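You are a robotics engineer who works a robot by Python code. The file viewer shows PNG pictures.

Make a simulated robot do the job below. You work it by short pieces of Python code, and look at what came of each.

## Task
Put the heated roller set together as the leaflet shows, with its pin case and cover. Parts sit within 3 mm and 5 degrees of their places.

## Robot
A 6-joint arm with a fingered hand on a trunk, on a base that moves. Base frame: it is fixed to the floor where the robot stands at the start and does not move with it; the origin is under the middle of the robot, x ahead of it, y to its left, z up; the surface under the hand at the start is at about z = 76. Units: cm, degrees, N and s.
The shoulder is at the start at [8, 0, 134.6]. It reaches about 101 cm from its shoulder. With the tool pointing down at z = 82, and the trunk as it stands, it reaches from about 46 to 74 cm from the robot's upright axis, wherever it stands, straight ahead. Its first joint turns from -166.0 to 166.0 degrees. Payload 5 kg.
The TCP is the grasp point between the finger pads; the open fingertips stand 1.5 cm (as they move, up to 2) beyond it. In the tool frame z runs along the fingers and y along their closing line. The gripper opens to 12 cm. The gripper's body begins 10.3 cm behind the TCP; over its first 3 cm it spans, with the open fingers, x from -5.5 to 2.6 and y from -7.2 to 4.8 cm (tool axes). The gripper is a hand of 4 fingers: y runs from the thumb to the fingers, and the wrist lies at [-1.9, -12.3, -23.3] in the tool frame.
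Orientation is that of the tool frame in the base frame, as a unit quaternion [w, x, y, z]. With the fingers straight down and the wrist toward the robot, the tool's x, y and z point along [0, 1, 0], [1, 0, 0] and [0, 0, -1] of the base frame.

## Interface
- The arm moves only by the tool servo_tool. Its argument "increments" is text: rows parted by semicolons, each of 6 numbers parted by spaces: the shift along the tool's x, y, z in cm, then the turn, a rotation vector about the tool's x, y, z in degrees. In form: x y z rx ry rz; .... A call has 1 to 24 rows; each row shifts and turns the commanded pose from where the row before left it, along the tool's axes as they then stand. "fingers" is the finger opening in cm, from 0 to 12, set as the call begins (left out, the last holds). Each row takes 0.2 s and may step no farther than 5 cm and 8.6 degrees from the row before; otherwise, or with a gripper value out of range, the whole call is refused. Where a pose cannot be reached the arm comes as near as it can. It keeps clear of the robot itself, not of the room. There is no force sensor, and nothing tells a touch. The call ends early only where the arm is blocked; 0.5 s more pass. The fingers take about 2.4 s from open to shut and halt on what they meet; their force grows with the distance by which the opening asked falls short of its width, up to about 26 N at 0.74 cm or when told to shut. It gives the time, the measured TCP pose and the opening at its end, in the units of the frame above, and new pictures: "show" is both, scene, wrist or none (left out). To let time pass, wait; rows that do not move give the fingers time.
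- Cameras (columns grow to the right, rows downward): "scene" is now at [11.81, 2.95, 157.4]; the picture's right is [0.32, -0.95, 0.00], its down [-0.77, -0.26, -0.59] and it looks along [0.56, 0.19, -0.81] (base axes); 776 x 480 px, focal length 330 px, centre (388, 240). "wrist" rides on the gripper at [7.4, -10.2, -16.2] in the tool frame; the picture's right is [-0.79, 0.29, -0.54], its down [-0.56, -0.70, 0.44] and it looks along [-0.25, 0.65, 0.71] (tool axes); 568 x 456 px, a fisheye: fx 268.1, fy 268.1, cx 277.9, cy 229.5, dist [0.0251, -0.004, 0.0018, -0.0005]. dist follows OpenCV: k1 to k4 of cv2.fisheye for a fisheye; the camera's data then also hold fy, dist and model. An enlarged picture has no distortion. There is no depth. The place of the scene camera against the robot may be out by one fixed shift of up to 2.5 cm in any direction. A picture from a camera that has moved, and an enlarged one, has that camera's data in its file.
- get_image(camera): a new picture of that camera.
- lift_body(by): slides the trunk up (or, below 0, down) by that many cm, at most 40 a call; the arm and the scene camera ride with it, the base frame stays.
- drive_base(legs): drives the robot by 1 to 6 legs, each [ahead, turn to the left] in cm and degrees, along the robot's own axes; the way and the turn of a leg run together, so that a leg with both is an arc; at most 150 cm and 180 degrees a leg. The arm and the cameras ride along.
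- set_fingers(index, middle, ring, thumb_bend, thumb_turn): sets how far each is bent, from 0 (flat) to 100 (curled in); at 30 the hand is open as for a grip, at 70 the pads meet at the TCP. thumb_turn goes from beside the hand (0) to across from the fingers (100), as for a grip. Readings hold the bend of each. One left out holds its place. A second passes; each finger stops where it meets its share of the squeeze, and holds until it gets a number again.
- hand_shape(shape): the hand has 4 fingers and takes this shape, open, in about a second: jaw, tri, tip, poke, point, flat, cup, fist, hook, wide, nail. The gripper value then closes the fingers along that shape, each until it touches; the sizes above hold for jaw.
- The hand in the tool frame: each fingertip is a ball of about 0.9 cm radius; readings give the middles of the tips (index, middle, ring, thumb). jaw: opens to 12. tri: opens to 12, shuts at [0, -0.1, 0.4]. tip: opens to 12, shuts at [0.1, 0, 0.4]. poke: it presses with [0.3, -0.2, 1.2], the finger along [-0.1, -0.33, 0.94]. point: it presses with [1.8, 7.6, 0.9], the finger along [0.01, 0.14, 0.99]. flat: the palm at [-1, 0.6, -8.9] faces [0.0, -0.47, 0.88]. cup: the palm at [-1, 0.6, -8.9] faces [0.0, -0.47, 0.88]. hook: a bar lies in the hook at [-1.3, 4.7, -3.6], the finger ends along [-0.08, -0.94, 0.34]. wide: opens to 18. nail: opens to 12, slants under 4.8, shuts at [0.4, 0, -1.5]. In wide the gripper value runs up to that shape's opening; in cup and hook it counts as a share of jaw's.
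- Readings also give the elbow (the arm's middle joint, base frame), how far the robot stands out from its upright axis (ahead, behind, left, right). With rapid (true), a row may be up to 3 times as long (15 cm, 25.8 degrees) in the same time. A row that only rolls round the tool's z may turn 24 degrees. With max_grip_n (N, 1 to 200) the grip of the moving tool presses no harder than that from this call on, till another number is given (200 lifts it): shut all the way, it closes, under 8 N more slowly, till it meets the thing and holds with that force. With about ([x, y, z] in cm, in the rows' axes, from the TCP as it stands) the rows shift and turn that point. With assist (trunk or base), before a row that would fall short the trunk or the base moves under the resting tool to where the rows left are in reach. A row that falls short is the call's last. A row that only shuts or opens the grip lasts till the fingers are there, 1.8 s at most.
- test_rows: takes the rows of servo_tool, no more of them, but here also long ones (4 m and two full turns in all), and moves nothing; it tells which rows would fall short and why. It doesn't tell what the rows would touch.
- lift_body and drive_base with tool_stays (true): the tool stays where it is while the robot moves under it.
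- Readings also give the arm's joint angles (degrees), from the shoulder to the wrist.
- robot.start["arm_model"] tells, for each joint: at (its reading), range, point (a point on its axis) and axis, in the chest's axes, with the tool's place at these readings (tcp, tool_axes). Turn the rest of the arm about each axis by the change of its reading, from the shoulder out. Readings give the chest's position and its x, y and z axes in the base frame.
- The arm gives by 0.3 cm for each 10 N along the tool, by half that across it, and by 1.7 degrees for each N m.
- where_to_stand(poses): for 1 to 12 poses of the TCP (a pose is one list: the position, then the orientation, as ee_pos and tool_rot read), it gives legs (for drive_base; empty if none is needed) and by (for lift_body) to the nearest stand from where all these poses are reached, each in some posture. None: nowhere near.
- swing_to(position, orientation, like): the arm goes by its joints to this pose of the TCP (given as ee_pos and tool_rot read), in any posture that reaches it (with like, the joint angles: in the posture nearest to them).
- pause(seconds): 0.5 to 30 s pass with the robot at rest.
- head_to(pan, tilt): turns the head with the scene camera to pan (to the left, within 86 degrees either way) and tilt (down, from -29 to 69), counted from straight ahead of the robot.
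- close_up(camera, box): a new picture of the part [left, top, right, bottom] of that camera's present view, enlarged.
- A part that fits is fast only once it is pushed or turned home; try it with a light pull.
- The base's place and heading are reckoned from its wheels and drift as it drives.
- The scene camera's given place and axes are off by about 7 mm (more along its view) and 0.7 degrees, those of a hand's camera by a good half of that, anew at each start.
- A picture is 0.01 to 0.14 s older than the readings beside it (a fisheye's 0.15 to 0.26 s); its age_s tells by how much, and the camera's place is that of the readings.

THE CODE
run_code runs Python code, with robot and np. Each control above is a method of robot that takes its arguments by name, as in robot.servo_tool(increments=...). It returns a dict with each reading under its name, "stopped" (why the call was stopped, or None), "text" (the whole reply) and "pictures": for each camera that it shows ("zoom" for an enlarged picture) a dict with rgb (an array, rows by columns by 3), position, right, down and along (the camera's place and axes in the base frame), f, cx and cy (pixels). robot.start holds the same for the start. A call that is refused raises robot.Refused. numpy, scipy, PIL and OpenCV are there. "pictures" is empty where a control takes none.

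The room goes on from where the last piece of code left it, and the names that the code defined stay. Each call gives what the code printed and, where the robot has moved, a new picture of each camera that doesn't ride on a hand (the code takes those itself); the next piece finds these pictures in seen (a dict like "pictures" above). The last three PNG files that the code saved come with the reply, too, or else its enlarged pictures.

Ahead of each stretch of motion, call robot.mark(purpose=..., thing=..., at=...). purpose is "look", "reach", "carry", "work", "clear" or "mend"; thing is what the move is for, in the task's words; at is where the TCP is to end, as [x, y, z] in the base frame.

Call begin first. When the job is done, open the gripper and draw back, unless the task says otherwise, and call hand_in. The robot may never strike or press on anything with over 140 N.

Request:
begin()

```text
The code runs in /workdir/runs/start0.
time_s: 0.0
ee_pos: [51.56, 1.57, 97.41]
tool_rot: [0.0, 0.707, 0.707, 0.0]
gripper_width: 11.97
shape: jaw
bend: [30.0, 30.0, 30.0, 30.0, 97.0]
fingertips: [[0.86, 6.86, 0.42], [-1.41, 6.9, 0.49], [-3.59, 6.86, 0.03], [0.0, -6.92, 0.2]]
joint angles: [0.7, 7.3, 0.0, 138.5, 0.4, -108.8, -0.4]
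elbow: [16.83, -0.2, 94.95]
trunk travel left (down, up): [-62.5, 21.5]
robot x, y, heading: [-0.24, 0.14, 0.2]
stands out: [60.8, 29.6, 33.8, 33.8]
chest position: [0.05, 0.04, 134.51]
chest axes: [[1.0, 0.0, -0.0001], [0.0, 1.0, 0.0], [0.0001, 0.0, 1.0]]
head pan, tilt: [18.5, 53.9]
at 0 s; pictures: scene
```

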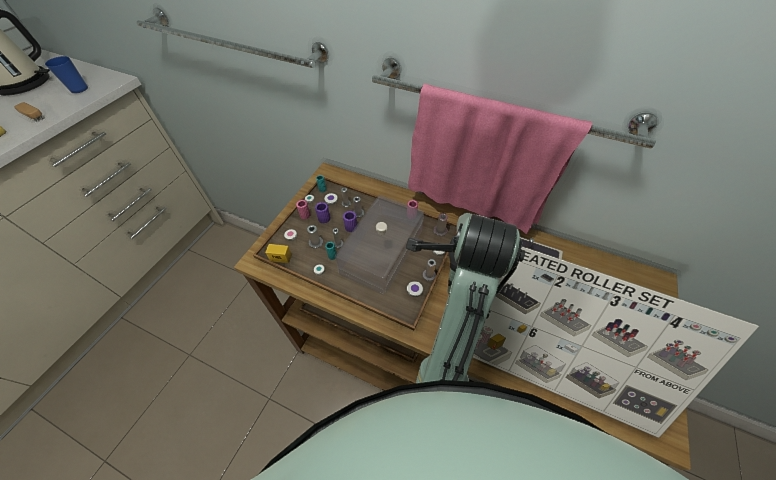

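```python
print(robot.start.keys())
print(robot.start['arm_model'])
from PIL import Image
def save(p,name):
    Image.fromarray(np.asarray(p['rgb']).astype(np.uint8)).save(name)
r=robot.close_up(camera='scene',box=[470,235,770,445]); save(r['pictures']['zoom'],'a.png')
print(r['text'])
r=robot.close_up(camera='scene',box=[245,160,475,330]); save(r['pictures']['zoom'],'b.png')
r=robot.get_image(camera='wrist'); save(r['pictures']['wrist'],'c.png')
print({k:v for k,v in r['pictures']['wrist'].items() if k!='rgb'})
```

```text
dict_keys(['stopped', 'text', 'time_s', 'ee_pos', 'tool_rot', 'gripper_width', 'shape', 'bend', 'fingertips', 'joint angles', 'elbow', 'trunk travel left (down, up)', 'robot x, y, heading', 'stands out', 'chest position', 'chest axes', 'head pan, tilt', 'pictures', 'arm_model'])
{'at': [0.67, 7.28, 0.0, 138.48, 0.43, -108.76, -0.4], 'range': [[-164.0, 164.0], [-66.0, 124.0], [0.0, 0.0], [2.0, 147.0], [-164.0, 164.0], [-115.0, 115.0], [-172.0, 172.0]], 'point': [[7.99, 0.0, 10.51], [7.99, 0.0, 0.01], [9.54, -0.02, -12.11], [16.99, -0.11, -39.88], [26.31, -0.22, -33.07], [39.31, -0.37, -13.96], [43.53, -0.37, -19.55]], 'axis': [[0.0001, 0.0, -1.0], [-0.0117, -0.9999, 0.0], [0.0, 0.0, 0.0], [-0.0117, -0.9999, 0.0], [0.5625, -0.0066, 0.8268], [-0.0056, -1.0, -0.0042], [0.6019, 0.0, -0.7986]], 'slides': [False, False, False, False, False, False, False], 'tcp': [51.61, 1.58, -37.26], 'tool_axes': [[0.0, 1.0, 0.0], [1.0, 0.0, 0.0001], [0.0001, 0.0, -1.0]]}
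2.29 times; it has an f, cx and cy of its own
{'position': array([ 41.5 ,   8.96, 113.69]), 'right': array([ 0.2899, -0.7888,  0.542 ]), 'down': array([-0.6994, -0.5612, -0.4426]), 'along': array([ 0.6532, -0.2507, -0.7144]), 'f': 268.1, 'cx': 277.9, 'cy': 229.5, 'fy': 268.1, 'dist': array([ 0.0251, -0.004 ,  0.0018, -0.0005]), 'model': 'fisheye', 'age_s': 0.192}
at 0 s; pictures: a.png, b.png, c.png
```

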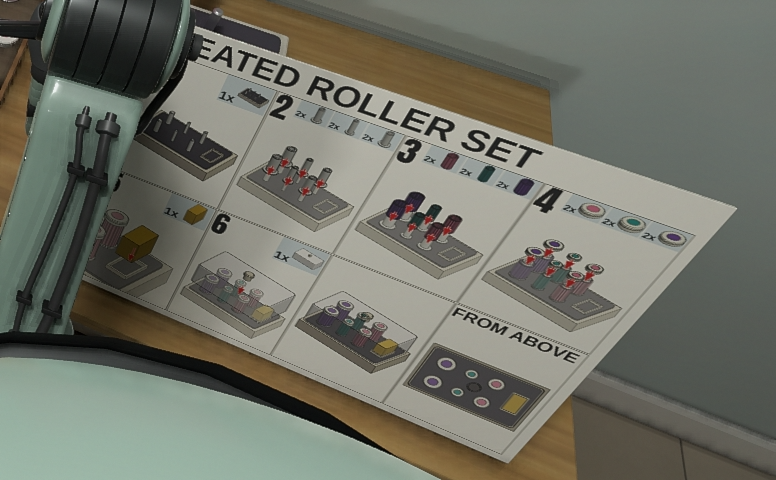

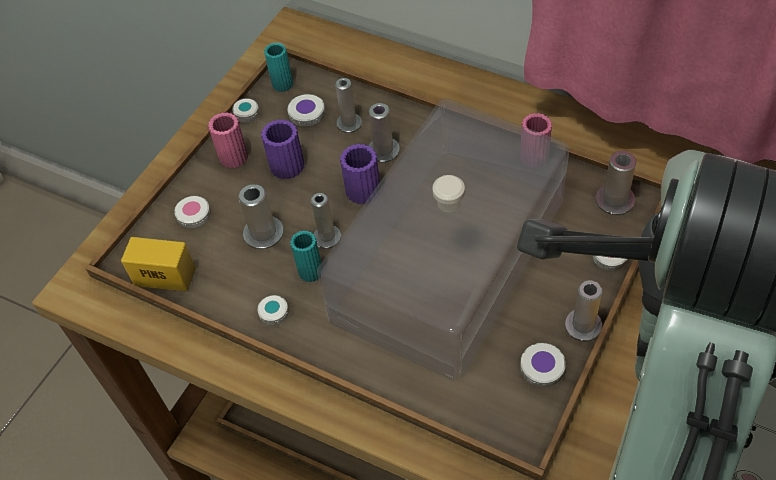

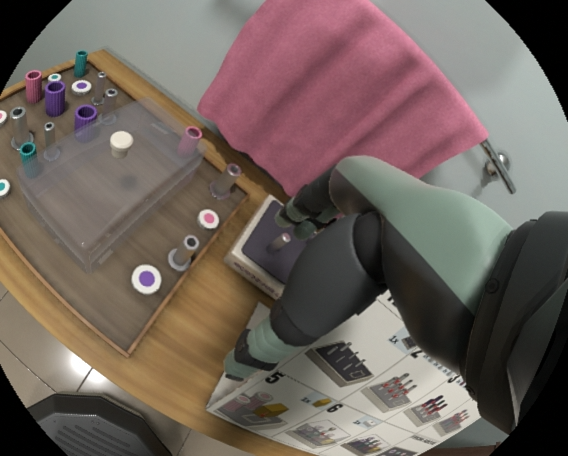

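```python
r=robot.close_up(camera='scene',box=[530,260,660,360]); save(r['pictures']['zoom'],'a.png')
r=robot.close_up(camera='scene',box=[620,300,750,390]); save(r['pictures']['zoom'],'b.png')
r=robot.close_up(camera='scene',box=[560,350,690,435]); save(r['pictures']['zoom'],'c.png')
print({k:v for k,v in robot.start['pictures']['scene'].items() if k!='rgb'})
```

```text
{'position': array([ 11.81,   2.95, 157.4 ]), 'right': array([ 0.3177, -0.9482,  0.    ]), 'down': array([-0.7659, -0.2566, -0.5895]), 'along': array([ 0.559 ,  0.1873, -0.8078]), 'f': 329.8, 'cx': 388.0, 'cy': 240.0, 'age_s': 0.045}
at 0 s; pictures: a.png, b.png, c.png
```

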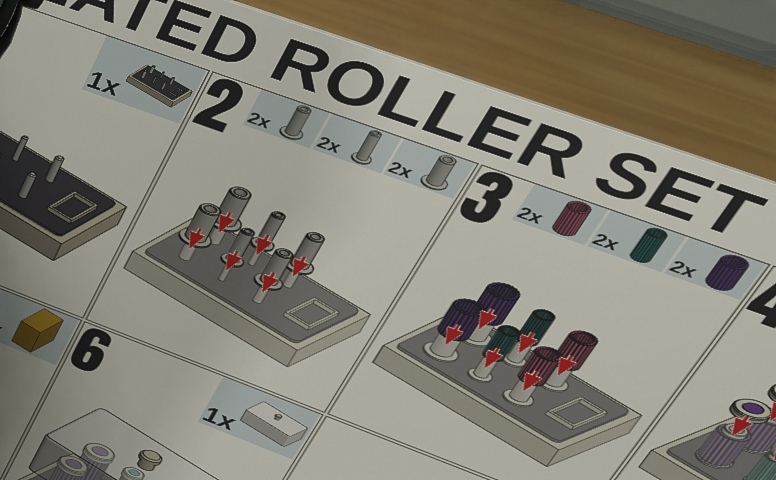

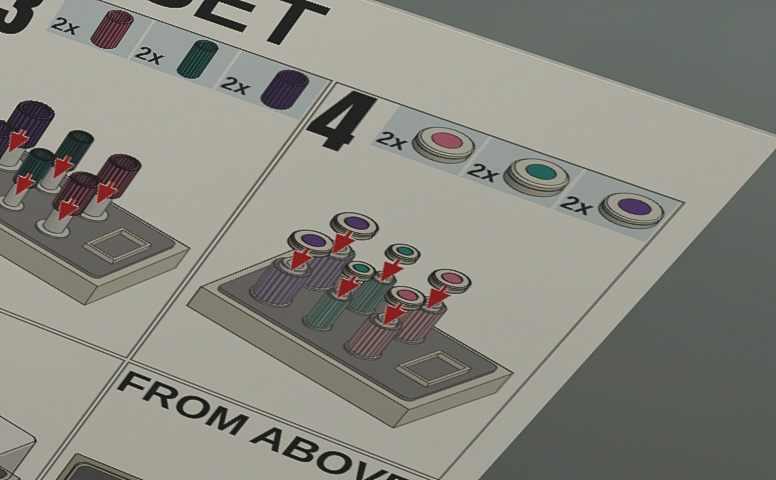

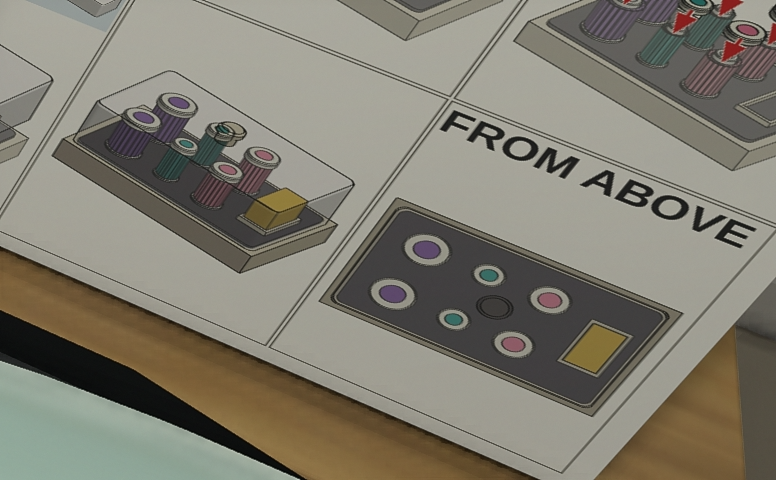

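```python
r=robot.close_up(camera='scene',box=[470,310,600,390]); save(r['pictures']['zoom'],'a.png')
r=robot.close_up(camera='scene',box=[470,230,600,320]); save(r['pictures']['zoom'],'b.png')
r=robot.close_up(camera='wrist',box=[200,320,400,456]); save(r['pictures']['zoom'],'c.png')
```

```text
at 0 s; pictures: a.png, b.png, c.png
```

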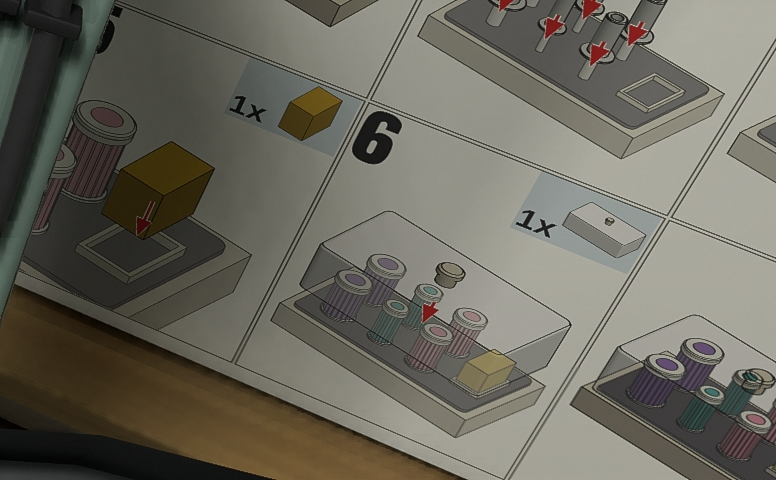

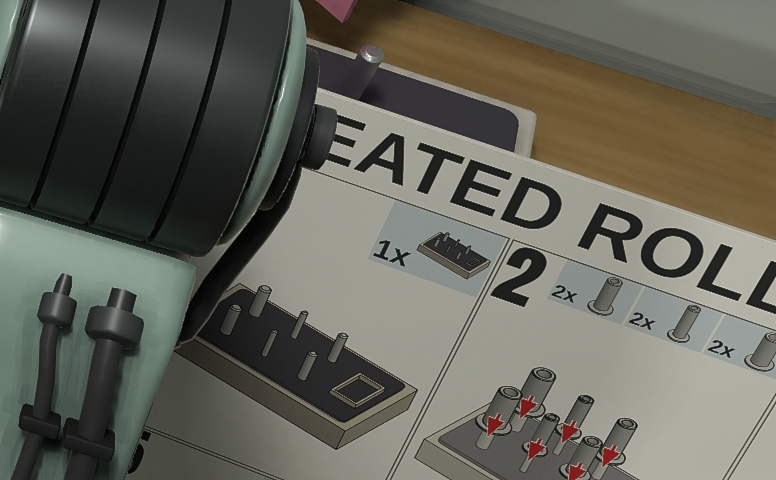

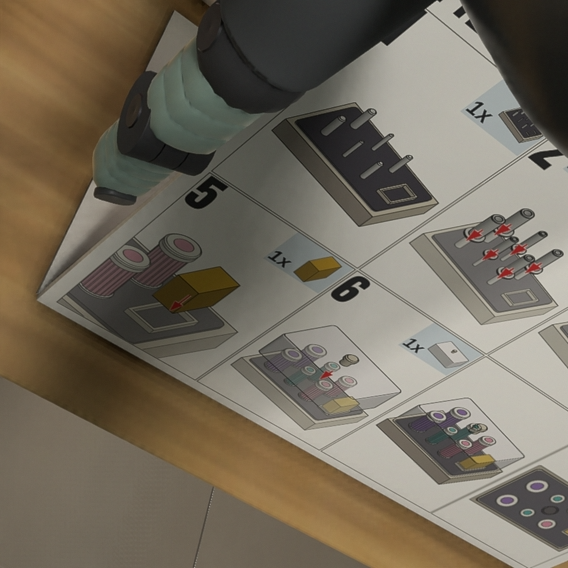

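```python
import cv2, pickle
from scipy.spatial.transform import Rotation as Rot
np.set_printoptions(precision=2,suppress=True,linewidth=150)
def ray(p,u,v):
    if p.get('model')=='fisheye':
        K=np.array([[p['f'],0,p['cx']],[0,p['fy'],p['cy']],[0,0,1]])
        xd=(u-p['cx'])/p['f']; yd=(v-p['cy'])/p['fy']; td=np.hypot(xd,yd); t=td; k=p['dist']
        for _ in range(20): t=td/(1+k[0]*t**2+k[1]*t**4+k[2]*t**6+k[3]*t**8)
        d=np.array([xd/td*np.sin(t),yd/td*np.sin(t),np.cos(t)])
    else:
        d=np.array([(u-p['cx'])/p['f'],(v-p['cy'])/p['f'],1.])
    d=d[0]*np.array(p['right'])+d[1]*np.array(p['down'])+d[2]*np.array(p['along'])
    return np.array(p['position'],float),d/np.linalg.norm(d)
def atz(p,u,v,z):
    o,d=ray(p,u,v); return o+d*(z-o[2])/d[2]
def proj(p,X):
    X=np.atleast_2d(X)-np.array(p['position'])
    x=X@np.array(p['right']);y=X@np.array(p['down']);z=X@np.array(p['along'])
    if p.get('model')=='fisheye':
        r=np.hypot(x,y);t=np.arctan2(r,z);k=p['dist'];td=t*(1+k[0]*t**2+k[1]*t**4+k[2]*t**6+k[3]*t**8)
        return np.stack([p['cx']+p['f']*td*x/r,p['cy']+p['fy']*td*y/r],1).squeeze()
    return np.stack([p['cx']+p['f']*x/z,p['cy']+p['f']*y/z],1).squeeze()
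def tri(*rays):
    A=np.zeros((3,3));b=np.zeros(3)
    for o,d in rays:
        M=np.eye(3)-np.outer(d,d);A+=M;b+=M@o
    X=np.linalg.solve(A,b)
    return X,[float(np.linalg.norm(np.cross(X-o,d))) for o,d in rays]
S0=robot.start['pictures']['scene']
W0=robot.get_image(camera='wrist')['pictures']['wrist']
for n,(u,v) in dict(tFL=(235,267),tBL=(330,160),tBR=(679,272),tFR=(690,470),trayFL=(252,255),trayFR=(416,327),trayBL=(323,176),leafBR=(660,436)).items():
    print(n,atz(S0,u,v,76))
Z1=robot.close_up(camera='scene',box=[245,160,475,330])['pictures']['zoom']
print(Z1['rgb'].shape,Z1['f'],Z1['cx'],Z1['cy'])
for n,a,b in [('purple cap',(543,361),(146,279)),('knob',(448,187),(121,139)),('pinkroller',(536,121),(191,133)),('core',(590,288),(191,243)),('teal',(276,49),(81,54)),('trayFR',(541,473),(129,355))]:
    print(n,tri(ray(Z1,*a),ray(W0,*b)))
print('post',tri(ray(S0,532,239),ray(W0,287,238)))
print('leaf BL',atz(W0,207,409,76))
```

```text
tFL [44.99 60.59 76.  ]
tBL [96.16 53.92 76.  ]
tBR [ 83.8 -60.5  76. ]
tFR [ 32.9  -54.48  76.  ]
trayFL [50.15 58.21 76.  ]
trayFR [44.25  6.25 76.  ]
trayBL [87.53 52.72 76.  ]
leafBR [ 37.52 -49.57  76.  ]
(480, 776, 3) 931.1 467.1 225.9
purple cap (array([52.17,  9.96, 81.12]), [0.8059889213791942, 0.8059889213791919])
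knob (array([59.47, 21.  , 92.4 ]), [0.6943849731689917, 0.6943849731690002])
pinkroller (array([81.  , 19.32, 79.56]), [1.356388459062634, 1.3563884590626218])
core (array([61.32,  7.72, 79.94]), [0.9302121181753146, 0.9302121181753014])
teal (array([78.01, 48.51, 83.66]), [1.2001401195503623, 1.2001401195503576])
trayFR (array([43.48,  7.23, 76.88]), [0.6314475212272573, 0.6314475212272572])
post (array([164.55, -46.97, -20.58]), [1.413565314552488, 1.4135653145524827])
leaf BL [41.52 -4.73 76.  ]
at 0 s; pictures: 012_zoom.png
```

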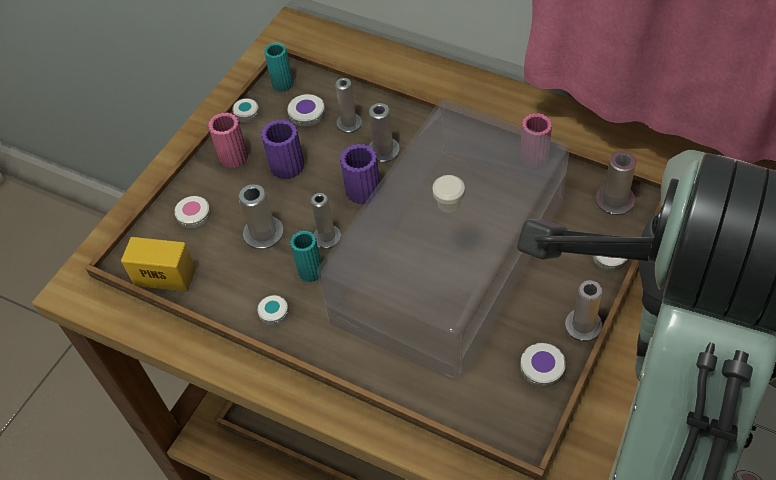

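```python
def zoom(cam,box,name=None):
    p=robot.close_up(camera=cam,box=[int(b) for b in box])['pictures']['zoom']
    if name: save(p,name)
    return p
Wb=zoom('wrist',[190,160,340,310],'a.png')
Za=zoom('scene',[255,165,385,245],'b.png')
Zb=zoom('scene',[255,215,385,295],'c.png')
print({k:v for k,v in Wb.items() if k!='rgb'})
print({k:v for k,v in Za.items() if k!='rgb'})
# leaflet top right
BR=atz(S0,660,436,76);BL=np.array([41.5,-4.7,76]);e=(BR-BL)/np.linalg.norm(BR-BL)
o,d=ray(S0,758,325);t=((BR-o)@e)/(d@e);print('TR',o+t*d,e)
```

```text
{'position': array([ 41.5 ,   8.96, 113.69]), 'right': array([ 0.29, -0.79,  0.54]), 'down': array([-0.7 , -0.56, -0.44]), 'along': array([ 0.65, -0.25, -0.71]), 'f': 955.4, 'cx': 335.0, 'cy': 261.8, 'age_s': 0.192}
{'position': array([ 11.81,   2.95, 157.4 ]), 'right': array([ 0.32, -0.95,  0.  ]), 'down': array([-0.77, -0.26, -0.59]), 'along': array([ 0.56,  0.19, -0.81]), 'f': 1968.4, 'cx': 793.9, 'cy': 448.9, 'age_s': 0.045}
TR [ 52.85 -50.93 102.54] [-0.09 -1.    0.  ]
at 0 s; pictures: a.png, b.png, c.png
```

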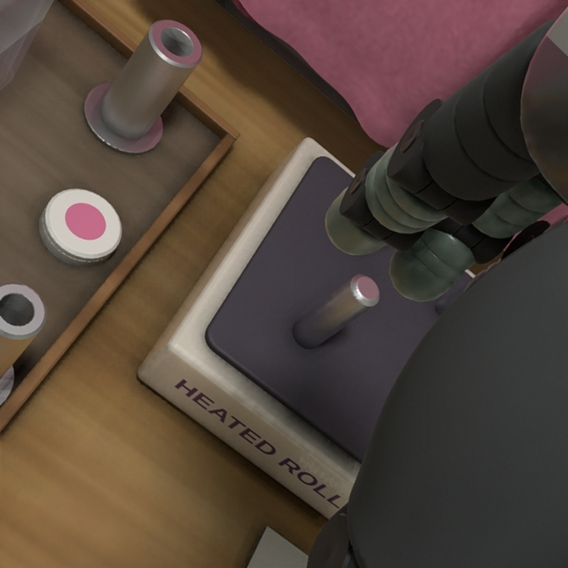

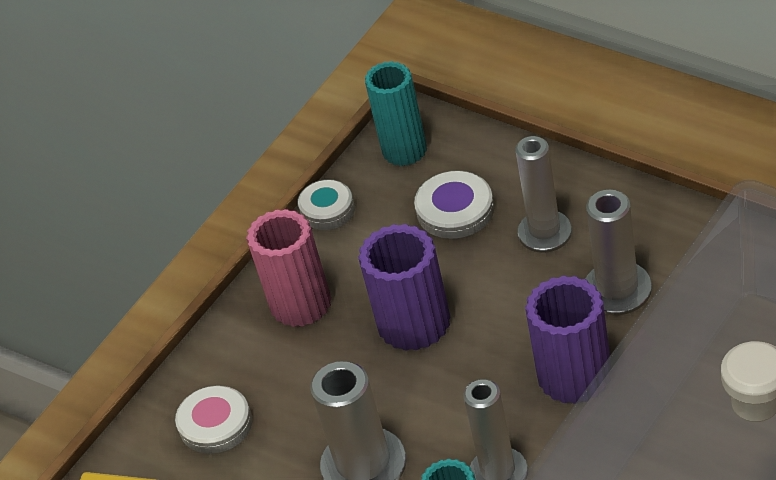

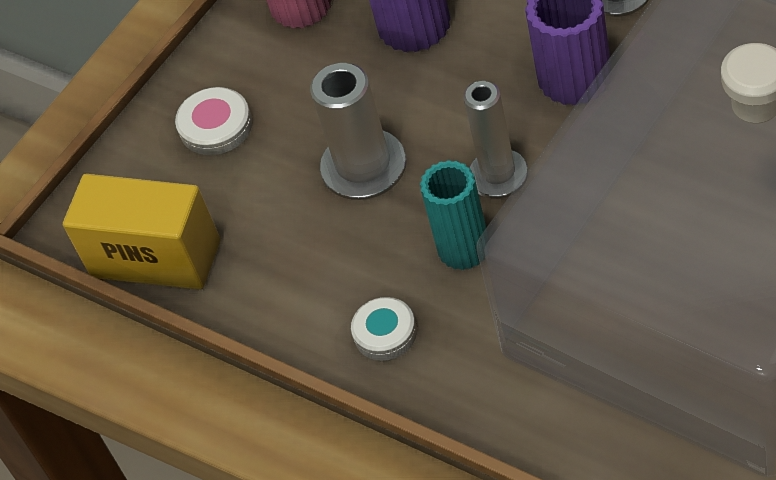

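```python
Wt=zoom('wrist',[0,40,150,190],'a.png')
Wu=zoom('wrist',[100,120,260,370],'b.png')
Zc=zoom('scene',[375,190,475,330],'c.png')
print(proj(S0,[41.5,8.96,113.69]))
for z in (15,25,35): print(atz(W0,100,392,z),atz(W0,160,425,z))
```

```text
[411.22 249.24]
[30.06  8.8  15.  ] [ 29.31 -13.69  15.  ]
[31.22  8.82 25.  ] [ 30.55 -11.4   25.  ]
[32.38  8.83 35.  ] [31.78 -9.1  35.  ]
at 0 s; pictures: a.png, b.png, c.png
```

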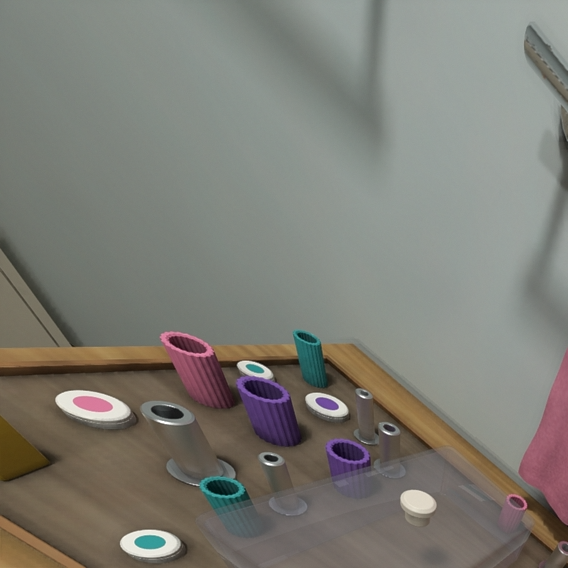

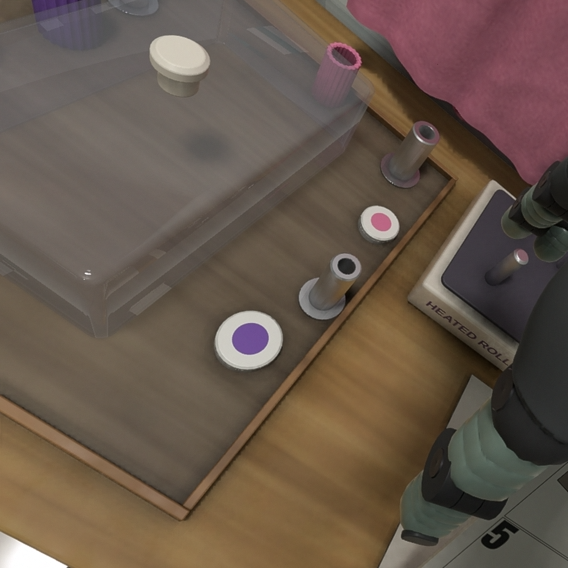

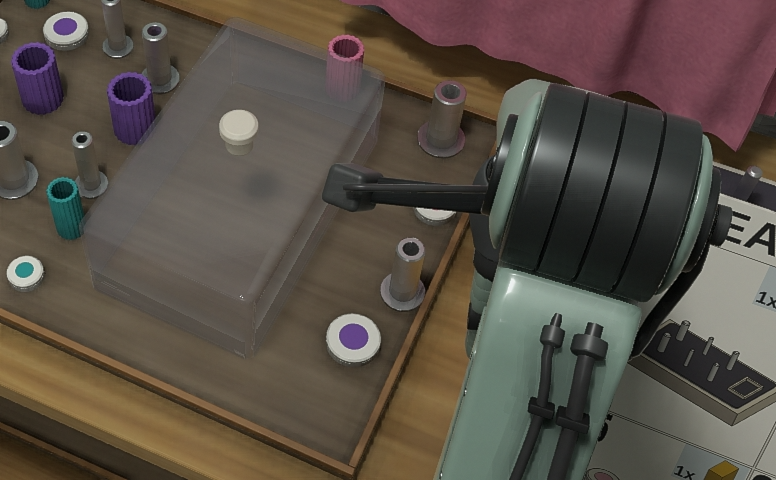

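```python
from scipy.optimize import least_squares
M=[('knob','k',Zc,(238,126),Wu,(180,57)),('rP2','r',Zc,(346,46),Wu,(343,56)),('cFar','c',Zc,(450,92),Wu,(425,133)),('cNear','c',Zc,(410,248),Wu,(346,266)),
('kV2','p',Zc,(353,336),Wu,(250,339)),('rT1','r',Za,(389,77),Wt,(308,338)),('kT1','p',Za,(324,197),Wt,(255,369)),('kV1','p',Za,(453,197),Wt,(326,404)),
('rP1','r',Za,(279,232),Wt,(187,343)),('rV1','r',Za,(398,251),Wt,(263,387)),('rV2','r',Za,(565,303),Wt,(348,449)),('cS1','c',Za,(532,146),Wt,(363,395)),
('cM1','c',Za,(608,204),Wt,(388,429)),('cL1','c',Za,(339,381),Wt,(167,411)),('cS2','c',Za,(481,391),Wt,(271,458)),('kP1','p',Za,(211,412),Wt,(93,404)),
('kT2','p',Zb,(382,321),Wt,(150,542)),('rT2','r',Zb,(448,181),Wt,(225,487))]
def corr(p,dp,dr):
    q=dict(p);R=Rot.from_rotvec(np.radians(dr)).as_matrix()
    q['position']=np.array(p['position'])+dp
    for k in('right','down','along'):q[k]=R@np.array(p[k])
    return q
def res(x,out=False):
    r=[];h=dict(zip('krcp',x[12:16]));P=x[16:].reshape(-1,2)
    for (n,t,a,ua,b,ub),xy in zip(M,P):
        X=np.r_[xy,h[t]]
        r+=list((proj(corr(a,x[0:3],x[3:6]),X)-ua)/1.0)+list((proj(corr(b,x[6:9],x[9:12]),X)-ub)/0.7)
    r+=list(x[0:3]/1.5)+list(x[3:6]/0.5)+list(x[6:9]/0.3)+list(x[9:12]/0.3)
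    r+=[(h['p']-77.3)/1.0]
    return np.array(r)
x0=np.r_[np.zeros(12),88,82,82,77,np.concatenate([atz(m[2],*m[3],82)[:2] for m in M])]
s=least_squares(res,x0);x=s.x
print(x[:16],np.abs(s.fun).max(),np.sqrt((s.fun**2).mean()))
for m,xy in zip(M,x[16:].reshape(-1,2)):print(m[0],xy)
xs0=x.copy()
print(proj(corr(Zc,x[:3],x[3:6]),np.array([41.5,8.96,113.69])+x[6:9]))
```

```text
[ 0.39  0.26 -0.95  0.4   0.37  0.82 -0.02 -0.01  0.1  -0.11 -0.18 -0.29 87.08 81.48 82.34 76.66] 2.1819502647208213 0.6893160962582363
knob [62.93 23.57]
rP2 [78.56 19.24]
cFar [75.74  9.19]
cNear [59.48  8.3 ]
kV2 [53.72 10.8 ]
rT1 [79.71 50.98]
kT1 [74.28 53.26]
kV1 [76.56 46.54]
rP1 [67.59 51.32]
rV1 [68.4  45.04]
rV2 [67.99 35.6 ]
cS1 [76.57 41.02]
cM1 [74.07 35.71]
cL1 [59.31 43.5 ]
cS2 [60.97 36.79]
kP1 [59.03 51.81]
kT2 [50.76 38.09]
rT2 [56.36 36.39]
[362.56 194.85]
at 0 s; pictures: none, as the robot has not moved
```

```python
cS=lambda p:corr(p,xs0[0:3],xs0[3:6]); cW=lambda p:corr(p,xs0[6:9],xs0[9:12])
T=75.4
print('base FL bottom',atz(cW(Wb),139,376,T),'front bottom',atz(cW(Wb),330,520,T))
for z in (78,78.5,79):print(z,'FL top',atz(cW(Wb),168,347,z),'BL top',atz(cW(Wb),308,138,z),'post foot',atz(cW(Wb),310,333,z),'BR top',atz(cS(S0),560,249,z))
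for z in (83,84,85):print(z,'post top',atz(cW(Wb),364,290,z),atz(cS(S0),532,239,z))
print('leaf foot',atz(cW(Wb),267,528,T+.3),atz(cW(W0),207,409,T))
BR=atz(cS(S0),660,436,T);BL=atz(cW(W0),207,409,T);e=(BR-BL)/np.linalg.norm(BR-BL)
o,d=ray(cS(S0),758,325);t=((BR-o)@e)/(d@e);TR=o+t*d;print('BR',BR,'TR',TR,'TL',TR+BL-BR)
print('top edge',atz(cS(S0),524,245,TR[2]))
for n,(u,v) in dict(tFL=(235,267),tBL=(330,160),tBR=(679,272),tFR=(690,470)).items():print(n,atz(cS(S0),u,v,T))
for n,(u,v) in dict(FL=(95,288),FR=(250,357)).items():print('cover bottom',n,atz(cS(Zc),u,v,T+.3))
for n,(u,v) in dict(FL=(84,232),FR=(243,299),BL=(232,17),BR=(384,76)).items():print('cover top',n,atz(cS(Zc),u,v,84.5))
print('towel bottom L',tri(ray(cS(S0),409,189),ray(cW(W0),198,107)),'towel top R',tri(ray(cS(S0),591,124),ray(cW(W0),488,139)),'rail end',tri(ray(cS(S0),655,143),ray(cW(W0),514,192)))
Z=zoom('scene',[300,30,700,280],'a.png')
```

```text
base FL bottom [63.91  1.93 75.4 ] front bottom [62.79 -9.55 75.4 ]
78 FL top [64.39  1.88 78.  ] BL top [80.86  0.36 78.  ] post foot [69.5  -4.08 78.  ] BR top [ 78.59 -24.97  78.  ]
78.5 FL top [64.07  1.98 78.5 ] BL top [80.31  0.48 78.5 ] post foot [69.11 -3.89 78.5 ] BR top [ 78.17 -24.79  78.5 ]
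79 FL top [63.75  2.08 79.  ] BL top [79.76  0.6  79.  ] post foot [68.72 -3.71 79.  ] BR top [ 77.74 -24.61  79.  ]
83 post top [69.38 -3.9  83.  ] [ 75.33 -15.81  83.  ]
84 post top [68.48 -3.49 84.  ] [ 74.47 -15.55  84.  ]
85 post top [67.57 -3.07 85.  ] [ 73.61 -15.29  85.  ]
leaf foot [60.59 -6.51 75.7 ] [41.55 -5.08 75.4 ]
BR [ 37.86 -47.81  75.4 ] TR [ 53.22 -49.14 101.53] TL [ 56.92  -6.41 101.53]
top edge [ 57.34  -9.62 101.53]
tFL [43.97 61.77 75.4 ]
tBL [94.76 55.61 75.4 ]
tBR [ 83.46 -57.69  75.4 ]
tFR [ 33.35 -52.73  75.4 ]
cover bottom FL [51.53 32.23 75.7 ]
cover bottom FR [49.81 18.08 75.7 ]
cover top FL [51.44 31.86 84.5 ]
cover top FR [49.92 18.51 84.5 ]
cover top BL [76.01 28.96 84.5 ]
cover top BR [73.78 14.6  84.5 ]
towel bottom L (array([80.39, 21.12, 85.38]), [0.015060011930974481, 0.015060011930985226]) towel top R (array([ 81.04, -16.42, 115.25]), [0.3707767239525406, 0.37077672395254613]) rail end (array([ 80.25, -28.47, 114.4 ]), [0.05385661023578463, 0.05385661023578786])
at 0 s; pictures: a.png
```

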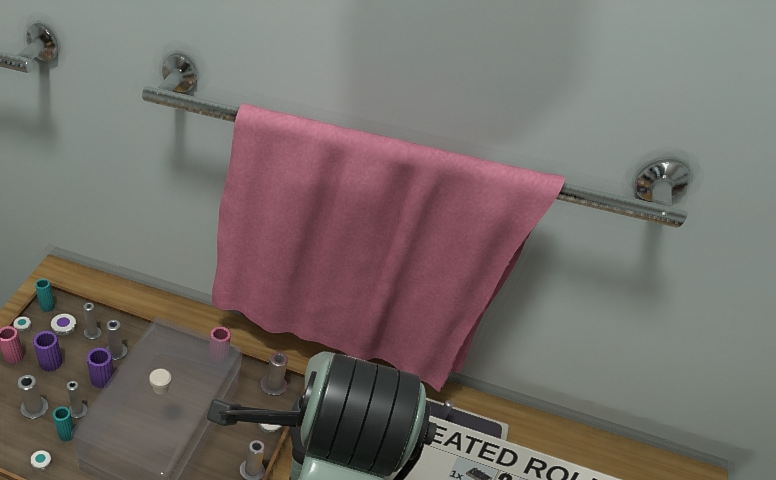

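```python
for uv in [(26,408),(60,394),(100,392),(135,405),(160,425),(172,450)]: print(uv,atz(W0,*uv,25))
AM=robot.start['arm_model']
q0=np.array(AM['at']);PT=np.array(AM['point']);AX=np.array(AM['axis']);RG=np.array(AM['range'])
TCP0=np.array(AM['tcp']);TA0=np.array(AM['tool_axes']).T
JI=[0,1,3,4,5,6]
def fk(q):
    R=np.eye(3);t=np.zeros(3);pts=[]
    for j in range(7):
        pts.append(R@PT[j]+t)
        if j==2: continue
        Rj=Rot.from_rotvec(AX[j]/np.linalg.norm(AX[j])*np.radians(q[j]-q0[j])).as_matrix()
        t=t+R@(PT[j]-Rj@PT[j]);R=R@Rj
    return R@TCP0+t,R@TA0,np.array(pts)
def Ryaw(a,tx=0,ty=0):
    # a>0: wrist to the left of the TCP
    a=np.radians(a);y=np.array([np.cos(a),-np.sin(a),0]);z=np.array([0,0,-1.]);x=np.cross(y,z)
    return np.stack([x,y,z],1)@Rot.from_euler('xy',[tx,ty],degrees=True).as_matrix()
def ik(P,R,chest,hd=0,qi=None):
    Rc=Rot.from_euler('z',hd,degrees=True).as_matrix()
    Pc=Rc.T@(np.array(P)-chest);Rr=Rc.T@R
    def f(v):
        q=np.zeros(7);q[JI]=v;p,r,_=fk(q)
        return np.r_[p-Pc,Rot.from_matrix(r@Rr.T).as_rotvec()*30]
    v0=(q0 if qi is None else np.array(qi))[JI]
    s=least_squares(f,np.clip(v0,RG[JI,0]+.01,RG[JI,1]-.01),bounds=(RG[JI,0],RG[JI,1]))
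    q=np.zeros(7);q[JI]=s.x;pts=fk(q)[2]@Rc.T+chest
    return q,np.abs(s.fun).max(),pts
TL=np.array([56.9,-6.4,101.5]);TR=np.array([53.2,-49.1,101.5])
def segd(a,b,c,d):
    s=np.linspace(0,1,60)[:,None];A=a+s*(b-a);B=c+s*(d-c)
    return np.linalg.norm(A[:,None]-B[None],axis=2).min()
tests=[('FL',[68.9,-3.8,84.5],90),('FR',[67.8,-15,84.5],90),('BR',[74.5,-15.7,84.5],70),('BL',[75.5,-4.4,84.5],70),('pin',[70.5,-21,82],95),('cover',[71.3,-11.5,89],95),('rT1',[79.7,51,80.5],-20),('rP2',[78.6,19.2,80.5],60),('cFar',[75.7,9.2,81],60),('kT2',[50.8,38,76.5],0),('pins',[48,52,78],-30),('kV2',[53.7,10.8,76.5],30)]
for ch in ([4,20,138],[4,26,136],[4,26,132]):
    print(ch)
    for n,P,a in tests:
        q,e,pts=ik(P,Ryaw(a),np.array(ch,float))
        print(' ',n,q.round(0),round(e,2),'elbow',pts[3].round(0),'wrist',pts[5].round(0),'leaf',round(segd(pts[3],pts[5],TL,TR),1))
```

```text
(26, 408) [13.85 25.79 25.  ]
(60, 394) [23.95 18.81 25.  ]
(100, 392) [31.22  8.82 25.  ]
(135, 405) [32.94 -2.05 25.  ]
(160, 425) [ 30.55 -11.4   25.  ]
(172, 450) [ 24.33 -17.9   25.  ]
[4, 20, 138]
  FL [ 12.  27.   0.  76. -36. -94.  73.] 0.0 elbow [ 34.  15. 104.] wrist [ 67.   8. 108.] leaf 17.5
  FR [ 23.  31.   0.  70. -34. -86.  65.] 0.0 elbow [ 34.  11. 105.] wrist [ 66.  -3. 108.] leaf 9.0
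  BR [ 24.  37.   0.  60. -27. -71.  49.] 0.0 elbow [ 37.   9. 108.] wrist [ 68.  -5. 108.] leaf 8.8
  BL [ 13.  32.   0.  68. -31. -79.  57.] 0.0 elbow [ 36.  14. 106.] wrist [ 69.   6. 108.] leaf 16.4
  pin [ 26.  43.   0.  44. -35. -75.  74.] 0.0 elbow [ 39.   6. 111.] wrist [ 70.  -9. 105.] leaf 6.8
  cover [ 18.  37.   0.  67. -36. -94.  71.] 0.0 elbow [ 38.  11. 108.] wrist [ 70.   1. 112.] leaf 14.5
  rT1 [-24.  38.   0.  51.  -3. -52.   5.] 0.0 elbow [ 38.  31. 108.] wrist [ 69.  45. 104.] leaf 42.7
  rP2 [ -9.  33.   0.  60. -35. -80.  71.] 0.0 elbow [ 37.  24. 106.] wrist [ 71.  29. 104.] leaf 33.0
  cFar [  1.  27.   0.  72. -32. -79.  60.] 0.0 elbow [ 34.  20. 103.] wrist [ 68.  19. 104.] leaf 25.6
  kT2 [-31. -10.   0. 111. -19. -69.  33.] 0.0 elbow [ 9. 18. 97.] wrist [ 39.  36. 100.] leaf 45.9
  pins [-43.  -3.   0. 106.  -8. -67.  13.] 0.0 elbow [13. 21. 97.] wrist [ 38.  44. 101.] leaf 49.9
  kV2 [  9. -11.   0. 111. -14. -66.  23.] 0.0 elbow [ 8. 21. 97.] wrist [ 42.  15. 100.] leaf 26.3
[4, 26, 136]
  FL [ 18.  30.   0.  75. -35. -92.  67.] 0.0 elbow [ 35.  19. 103.] wrist [ 67.   8. 108.] leaf 18.1
  FR [ 28.  36.   0.  65. -32. -83.  61.] 0.0 elbow [ 36.  13. 105.] wrist [ 66.  -3. 108.] leaf 9.5
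  BR [ 29.  42.   0.  54. -25. -68.  45.] 0.0 elbow [ 38.  12. 108.] wrist [ 68.  -5. 108.] leaf 9.5
  BL [ 19.  35.   0.  66. -29. -78.  52.] 0.0 elbow [ 37.  17. 105.] wrist [ 69.   6. 108.] leaf 17.2
  pin [ 31.  51.   0.  33. -35. -69.  73.] 0.0 elbow [ 41.   9. 113.] wrist [ 70.  -9. 105.] leaf 8.0
  cover [ 23.  41.   0.  63. -35. -91.  67.] 0.0 elbow [ 39.  14. 108.] wrist [ 70.   1. 112.] leaf 15.3
  rT1 [-18.  33.   0.  62.   1. -59.  -2.] 0.0 elbow [ 36.  34. 104.] wrist [ 69.  45. 104.] leaf 45.0
  rP2 [ -3.  32.   0.  66. -33. -80.  64.] 0.0 elbow [ 37.  27. 103.] wrist [ 71.  29. 104.] leaf 34.6
  cFar [  7.  27.   0.  73. -29. -78.  53.] 0.0 elbow [ 34.  23. 102.] wrist [ 68.  19. 104.] leaf 26.5
  kT2 [-21. -13.   0. 117. -13. -69.  22.] 0.0 elbow [ 7. 24. 95.] wrist [ 39.  36. 100.] leaf 46.3
  pins [-35.  -8.   0. 115.  -3. -70.   5.] 0.0 elbow [11. 25. 95.] wrist [ 38.  44. 101.] leaf 52.2
  kV2 [ 20.  -8.   0. 112.  -7. -68.  11.] 0.0 elbow [10. 27. 95.] wrist [ 42.  15. 100.] leaf 26.3
[4, 26, 132]
  FL [ 18.  31.   0.  79. -35. -97.  64.] 0.0 elbow [35. 19. 99.] wrist [ 67.   8. 108.] leaf 17.9
  FR [ 28.  37.   0.  70. -32. -88.  58.] 0.0 elbow [ 36.  13. 102.] wrist [ 66.  -3. 108.] leaf 9.0
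  BR [ 29.  42.   0.  60. -24. -74.  42.] 0.0 elbow [ 39.  11. 105.] wrist [ 68.  -5. 108.] leaf 8.8
  BL [ 19.  36.   0.  71. -28. -83.  49.] 0.0 elbow [ 38.  17. 101.] wrist [ 69.   6. 108.] leaf 16.9
  pin [ 31.  49.   0.  43. -34. -76.  68.] 0.0 elbow [ 40.   9. 108.] wrist [ 70.  -9. 105.] leaf 6.7
  cover [ 23.  42.   0.  67. -35. -95.  64.] 0.0 elbow [ 40.  14. 105.] wrist [ 70.   1. 112.] leaf 14.7
  rT1 [-18.  34.   0.  68.   1. -65.  -2.] 0.0 elbow [ 37.  34. 100.] wrist [ 69.  45. 104.] leaf 44.9
  rP2 [ -3.  32.   0.  72. -32. -85.  60.] 0.0 elbow [ 37.  27. 100.] wrist [ 71.  29. 104.] leaf 34.6
  cFar [  7.  28.   0.  79. -29. -84.  50.] 0.0 elbow [35. 23. 98.] wrist [ 68.  19. 104.] leaf 26.5
  kT2 [-21. -12.   0. 123. -13. -76.  20.] 0.0 elbow [ 7. 24. 91.] wrist [ 39.  36. 100.] leaf 46.3
  pins [-35.  -6.   0. 120.  -3. -77.   4.] 0.0 elbow [11. 26. 91.] wrist [ 38.  44. 101.] leaf 52.3
  kV2 [ 20.  -7.   0. 118.  -6. -75.  10.] 0.0 elbow [11. 26. 91.] wrist [ 42.  15. 100.] leaf 26.3
at 0 s; pictures: none, as the robot has not moved
```

```python
robot.mark(purpose='reach',thing='the parts on the tray and the base of the heated roller set',at=[54.6,24.6,97.4])
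r=robot.drive_base(legs=[[0,83],[23.5,0],[0,-83]])
print(r['text'])
```

```text
time_s: 10.1
ee_pos: [54.24, 24.56, 97.36]
tool_rot: [0.0, 0.708, 0.707, 0.0]
gripper_width: 11.96
shape: jaw
bend: [30.0, 30.0, 30.0, 30.0, 97.0]
fingertips: [[0.86, 6.86, 0.42], [-1.41, 6.9, 0.49], [-3.59, 6.86, 0.03], [0.0, -6.92, 0.2]]
joint angles: [0.7, 7.3, 0.0, 138.6, 0.5, -108.8, -0.4]
elbow: [19.28, 23.08, 94.47]
trunk travel left (down, up): [-62.5, 21.5]
robot x, y, heading: [2.42, 23.23, -0.1]
stands out: [60.8, 29.6, 33.8, 33.8]
chest position: [2.47, 23.11, 134.59]
chest axes: [[1.0, -0.0008, 0.0], [0.0008, 1.0, 0.0001], [0.0, -0.0001, 1.0]]
head pan, tilt: [18.5, 53.9]
at 10 s; pictures: scene
```

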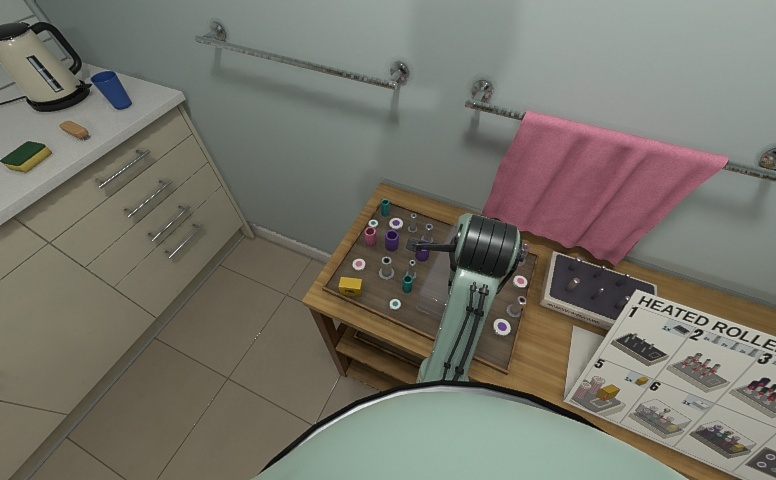

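```python
S1=seen['scene']
W1=robot.get_image(camera='wrist')['pictures']['wrist'];save(W1,'c.png')
Z1b=zoom('scene',[535,245,665,330],'a.png')
Z1t=zoom('scene',[325,195,455,315],'b.png')
Z1r=zoom('scene',[470,235,560,345])
```

```text
at 10 s; pictures: c.png, a.png, b.png
```

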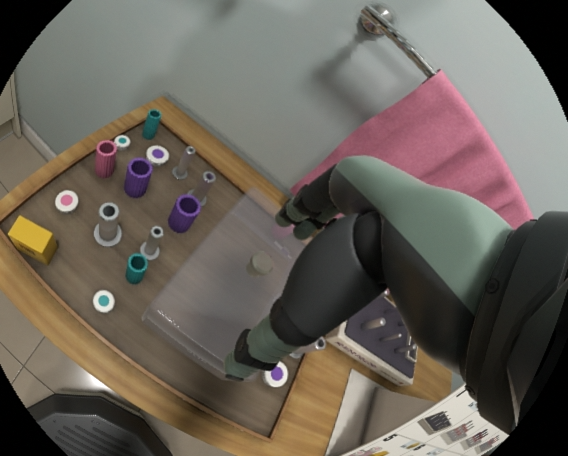

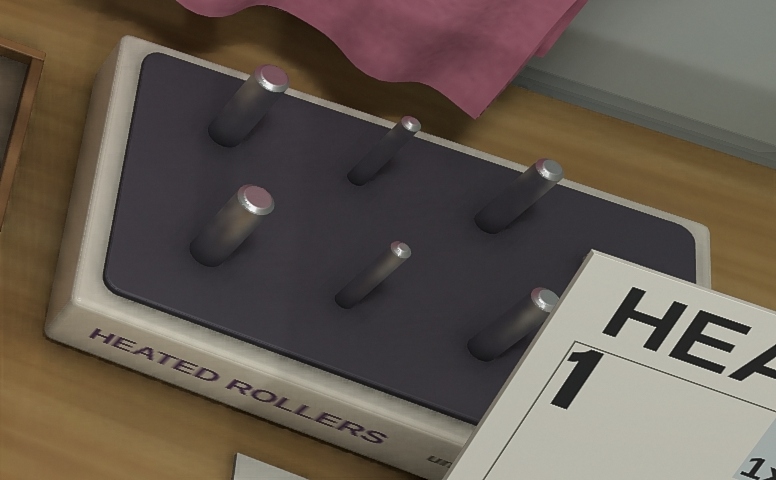

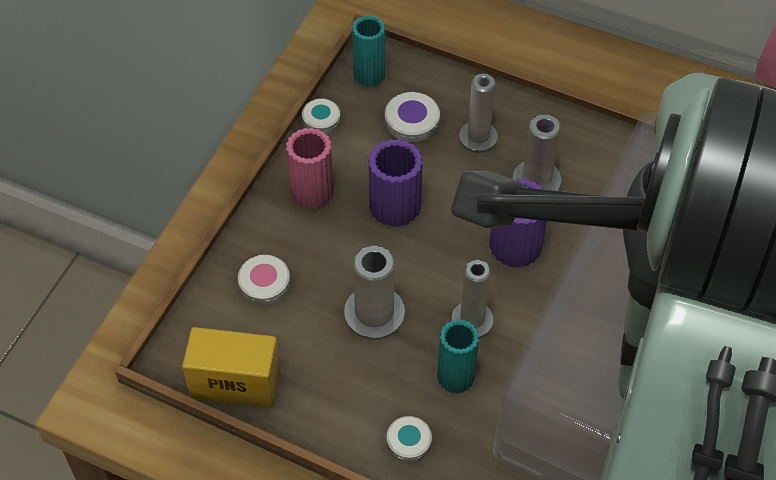

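```python
from scipy import ndimage as ndi
def Rcam(p):
    R=np.stack([p['right'],p['down'],p['along']],1).astype(float);U,_,V=np.linalg.svd(R);return U@V
def cc(p,e):
    R=Rcam(p);q=dict(p);q['position']=np.array(p['position'])+R@e[:3]
    R=R@Rot.from_rotvec(np.radians(e[3:6])).as_matrix()
    q['right'],q['down'],q['along']=R.T;return q
RS=Rcam(S0);RW=Rcam(W0)
CAL={'scene':np.r_[RS.T@xs0[0:3],RS.T@xs0[3:6]],'wrist':np.r_[RW.T@xs0[6:9],RW.T@xs0[9:12]]}
def C(p): return cc(p,CAL[p['cam']])
NOW={}
def snap():
    for c in('scene','wrist'):
        p=robot.get_image(camera=c)['pictures'][c];p['cam']=c;NOW[c]=p
    return NOW
def look(cam,X,w=None,name=None):
    p=NOW[cam];u,v=proj(C(p),X);H,W=p['rgb'].shape[:2]
    if w is None:w=130 if cam=='scene' else 90
    h=w*480/776 if cam=='scene' else w
    l=int(np.clip(u-w/2,0,W-w));t=int(np.clip(v-h/2,0,H-h))
    z=zoom(cam,[l,t,l+w,t+h],name);z['cam']=cam;return z
def rays(p,uv):
    uv=np.atleast_2d(uv);d=np.c_[(uv[:,0]-p['cx'])/p['f'],(uv[:,1]-p['cy'])/p['f'],np.ones(len(uv))]
    return np.array(p['position'],float),d@np.stack([p['right'],p['down'],p['along']])
def onz(p,uv,z):
    o,d=rays(p,uv);return o+d*((z-o[2])/d[:,2])[:,None]
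def sample(p,uv,sig=0.0):
    im=p['rgb'].astype(np.float32)
    if sig: im=cv2.GaussianBlur(im,(0,0),sig)
    sh=uv.shape[:-1];uv=uv.reshape(-1,2)
    return np.stack([ndi.map_coordinates(im[...,c],[uv[:,1],uv[:,0]],order=1,mode='nearest') for c in range(3)],-1).reshape(*sh,3)
def topview(p,X,half=3,n=240):
    g=np.linspace(half,-half,n);A,B=np.meshgrid(g,g,indexing='ij')
    P=np.stack([X[0]+A,X[1]+B,np.full_like(A,X[2])],-1).reshape(-1,3)
    return sample(p,proj(p,P).reshape(n,n,2)).astype(np.uint8)
def sheet(ims,name,cols=4):
    h=max(i.shape[0] for i in ims);w=max(i.shape[1] for i in ims);rows=-(-len(ims)//cols)
    S=np.zeros((rows*h,min(cols,len(ims))*w,3),np.uint8)
    for k,i in enumerate(ims):S[k//cols*h:k//cols*h+i.shape[0],k%cols*w:k%cols*w+i.shape[1]]=i
    Image.fromarray(S).save(name)
snap()
HT=dict(k=xs0[15],r=xs0[13],c=xs0[14])
PART={m[0]:np.r_[xy,dict(zip('krcp',xs0[12:16]))[m[1]]] for m,xy in zip(M,xs0[16:].reshape(-1,2))}
Z1b['cam']=Z1t['cam']=Z1r['cam']='scene'
for n,uv in dict(pLB=(272,77),pLF=(255,198),pSB=(410,124),pSF=(400,248),pMB=(549,168),pMF=(545,298)).items():
    PART[n]=atz(C(Z1b),*uv,83.5);print(n,PART[n])
V1={}
ims=[]
for n in ['cL1','cS2','cS1','cM1','rT2','rV1','rP1','rT1','kT2','kP1','pLF','pSF']:
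    for c in('scene','wrist'):
        z=look(c,PART[n]);V1[n,c]=z;ims.append(topview(C(z),PART[n],3,200))
sheet(ims,'a.png',6)
```

```text
pLB [74.83 -4.92 83.5 ]
pLF [67.9  -4.27 83.5 ]
pSB [ 74.19 -10.83  83.5 ]
pSF [ 67.35 -10.23  83.5 ]
pMB [ 73.75 -16.58  83.5 ]
pMF [ 66.82 -15.97  83.5 ]
at 10 s; pictures: a.png
```

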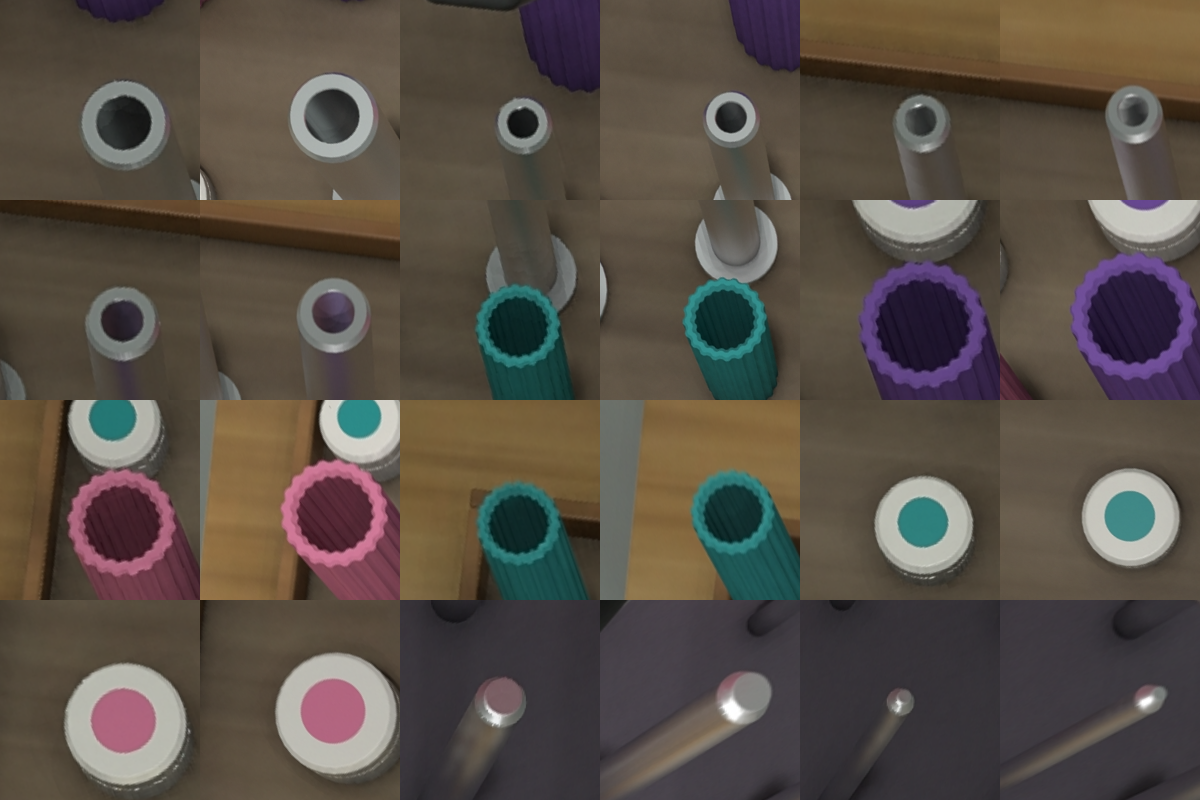

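```python
def fitc(p,X,r0,search=1.0,band=0.09,arc=None,pol=0,show=None):
    """circle of radius ~r0 in the plane z=X[2]; p already corrected. gives centre, radius, rms, picture"""
    X=np.array(X,float);half=r0+search+.5;n=int(half*2/0.02)|1;s=2*half/(n-1)
    tv=topview(p,X,half,n).astype(np.float32);b=cv2.GaussianBlur(tv,(0,0),1.5)
    gy,gx=np.gradient(b,axis=(0,1))
    th=np.radians(np.arange(0,360,5.) if arc is None else np.arange(arc[0],arc[1],4.))
    di,dj=-np.cos(th),-np.sin(th)
    m=int(search/s);c=n//2;acc=np.zeros((2*m+1,2*m+1))
    for a,bb in zip(di,dj):
        i=int(round(c+a*r0/s));j=int(round(c+bb*r0/s));g=(gy*a+gx*bb)[i-m:i+m+1,j-m:j+m+1]
        acc+=np.sqrt(np.linalg.norm(g,axis=2) if pol==0 else np.maximum(pol*g.sum(2),0))
    i,j=np.unravel_index(acc.argmax(),acc.shape);ce=np.array([c+i-m,c+j-m],float);r=r0/s
    for it in range(3):
        rr=r+np.arange(-band/s,band/s+.01,.25)
        I=ce[0]+di[:,None]*rr;J=ce[1]+dj[:,None]*rr
        G=np.stack([ndi.map_coordinates(gy[...,k],[I,J],order=1)*di[:,None]+ndi.map_coordinates(gx[...,k],[I,J],order=1)*dj[:,None] for k in range(3)],-1)
        G=np.linalg.norm(G,axis=2) if pol==0 else pol*G.sum(2)
        k=G.argmax(1);ok=(k>0)&(k<len(rr)-1)
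        E=np.c_[ce[0]+di*rr[k],ce[1]+dj*rr[k]][ok]
        f=least_squares(lambda v:np.hypot(*(E-v[:2]).T)-v[2],np.r_[ce,r],loss='cauchy',f_scale=.7)
        ce=f.x[:2];r=f.x[2]
    Xc=X+np.r_[(c-ce)*s,0]
    im=tv.astype(np.uint8).copy()
    for e in E: im[int(round(e[0])),int(round(e[1]))]=(255,0,0)
    cv2.drawMarker(im,(int(round(ce[1])),int(round(ce[0]))),(0,255,0),0,8)
    return Xc,r*s,np.median(np.abs(f.fun))*s,cv2.resize(im,(200,200),interpolation=cv2.INTER_AREA)
RAD=dict(cL=.825,cM=.65,cS=.465,rT=.9,rP=1.15,rV=1.4,kT=.75,kP=.96,kV=1.12)
PART['cL2']=PART.pop('cFar');PART['cM2']=PART.pop('cNear')
PART['kP2']=atz(C(dict(Wb,cam='wrist')),85,221,76.66)
OBS=[];ims=[]
def meas(n,p,pose,off=(0,0,0),search=1.0,**k):
    X,r,e,im=fitc(C(p),PART[n]+off,RAD[n[:2]],search,pol=(-1 if n[0]=='p' else 1),**k)
    o=dict(n=n,p={k:v for k,v in p.items() if k!='rgb'},pose=pose,uv=proj(C(p),X),ang=r/np.linalg.norm(X-C(p)['position']),e=e)
    cv2.putText(im,n+p['cam'][0]+' %.3f'%r,(2,14),0,.5,(255,255,0));ims.append(im);OBS.append(o);return X,r,e
for z in (Za,Zb,Zc):z['cam']='scene'
for z in (Wb,Wt,Wu):z['cam']='wrist'
for m in M:
    n={'cFar':'cL2','cNear':'cM2'}.get(m[0],m[0])
    if n=='knob':continue
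    meas(n,m[2],0,search=.5);meas(n,m[4],0,search=.5)
sheet(ims,'a.png',8);ims=[]
for n in ['cL1','cS2','cS1','cM1','rT2','rV1','rP1','rT1','kT2','kP1','kT1','kV1']:
    for c in('scene','wrist'): meas(n,look(c,PART[n]),1,off=(-.6,-.8,0))
meas('rV2',look('wrist',PART['rV2']),1,off=(-.6,-.8,0))
for n in ['cM2','kV2','kP2']:meas(n,look('scene',PART[n]),1,off=(-.6,-.8,0))
sheet(ims,'b.png',8)
```

```text
at 10 s; pictures: a.png, b.png
```

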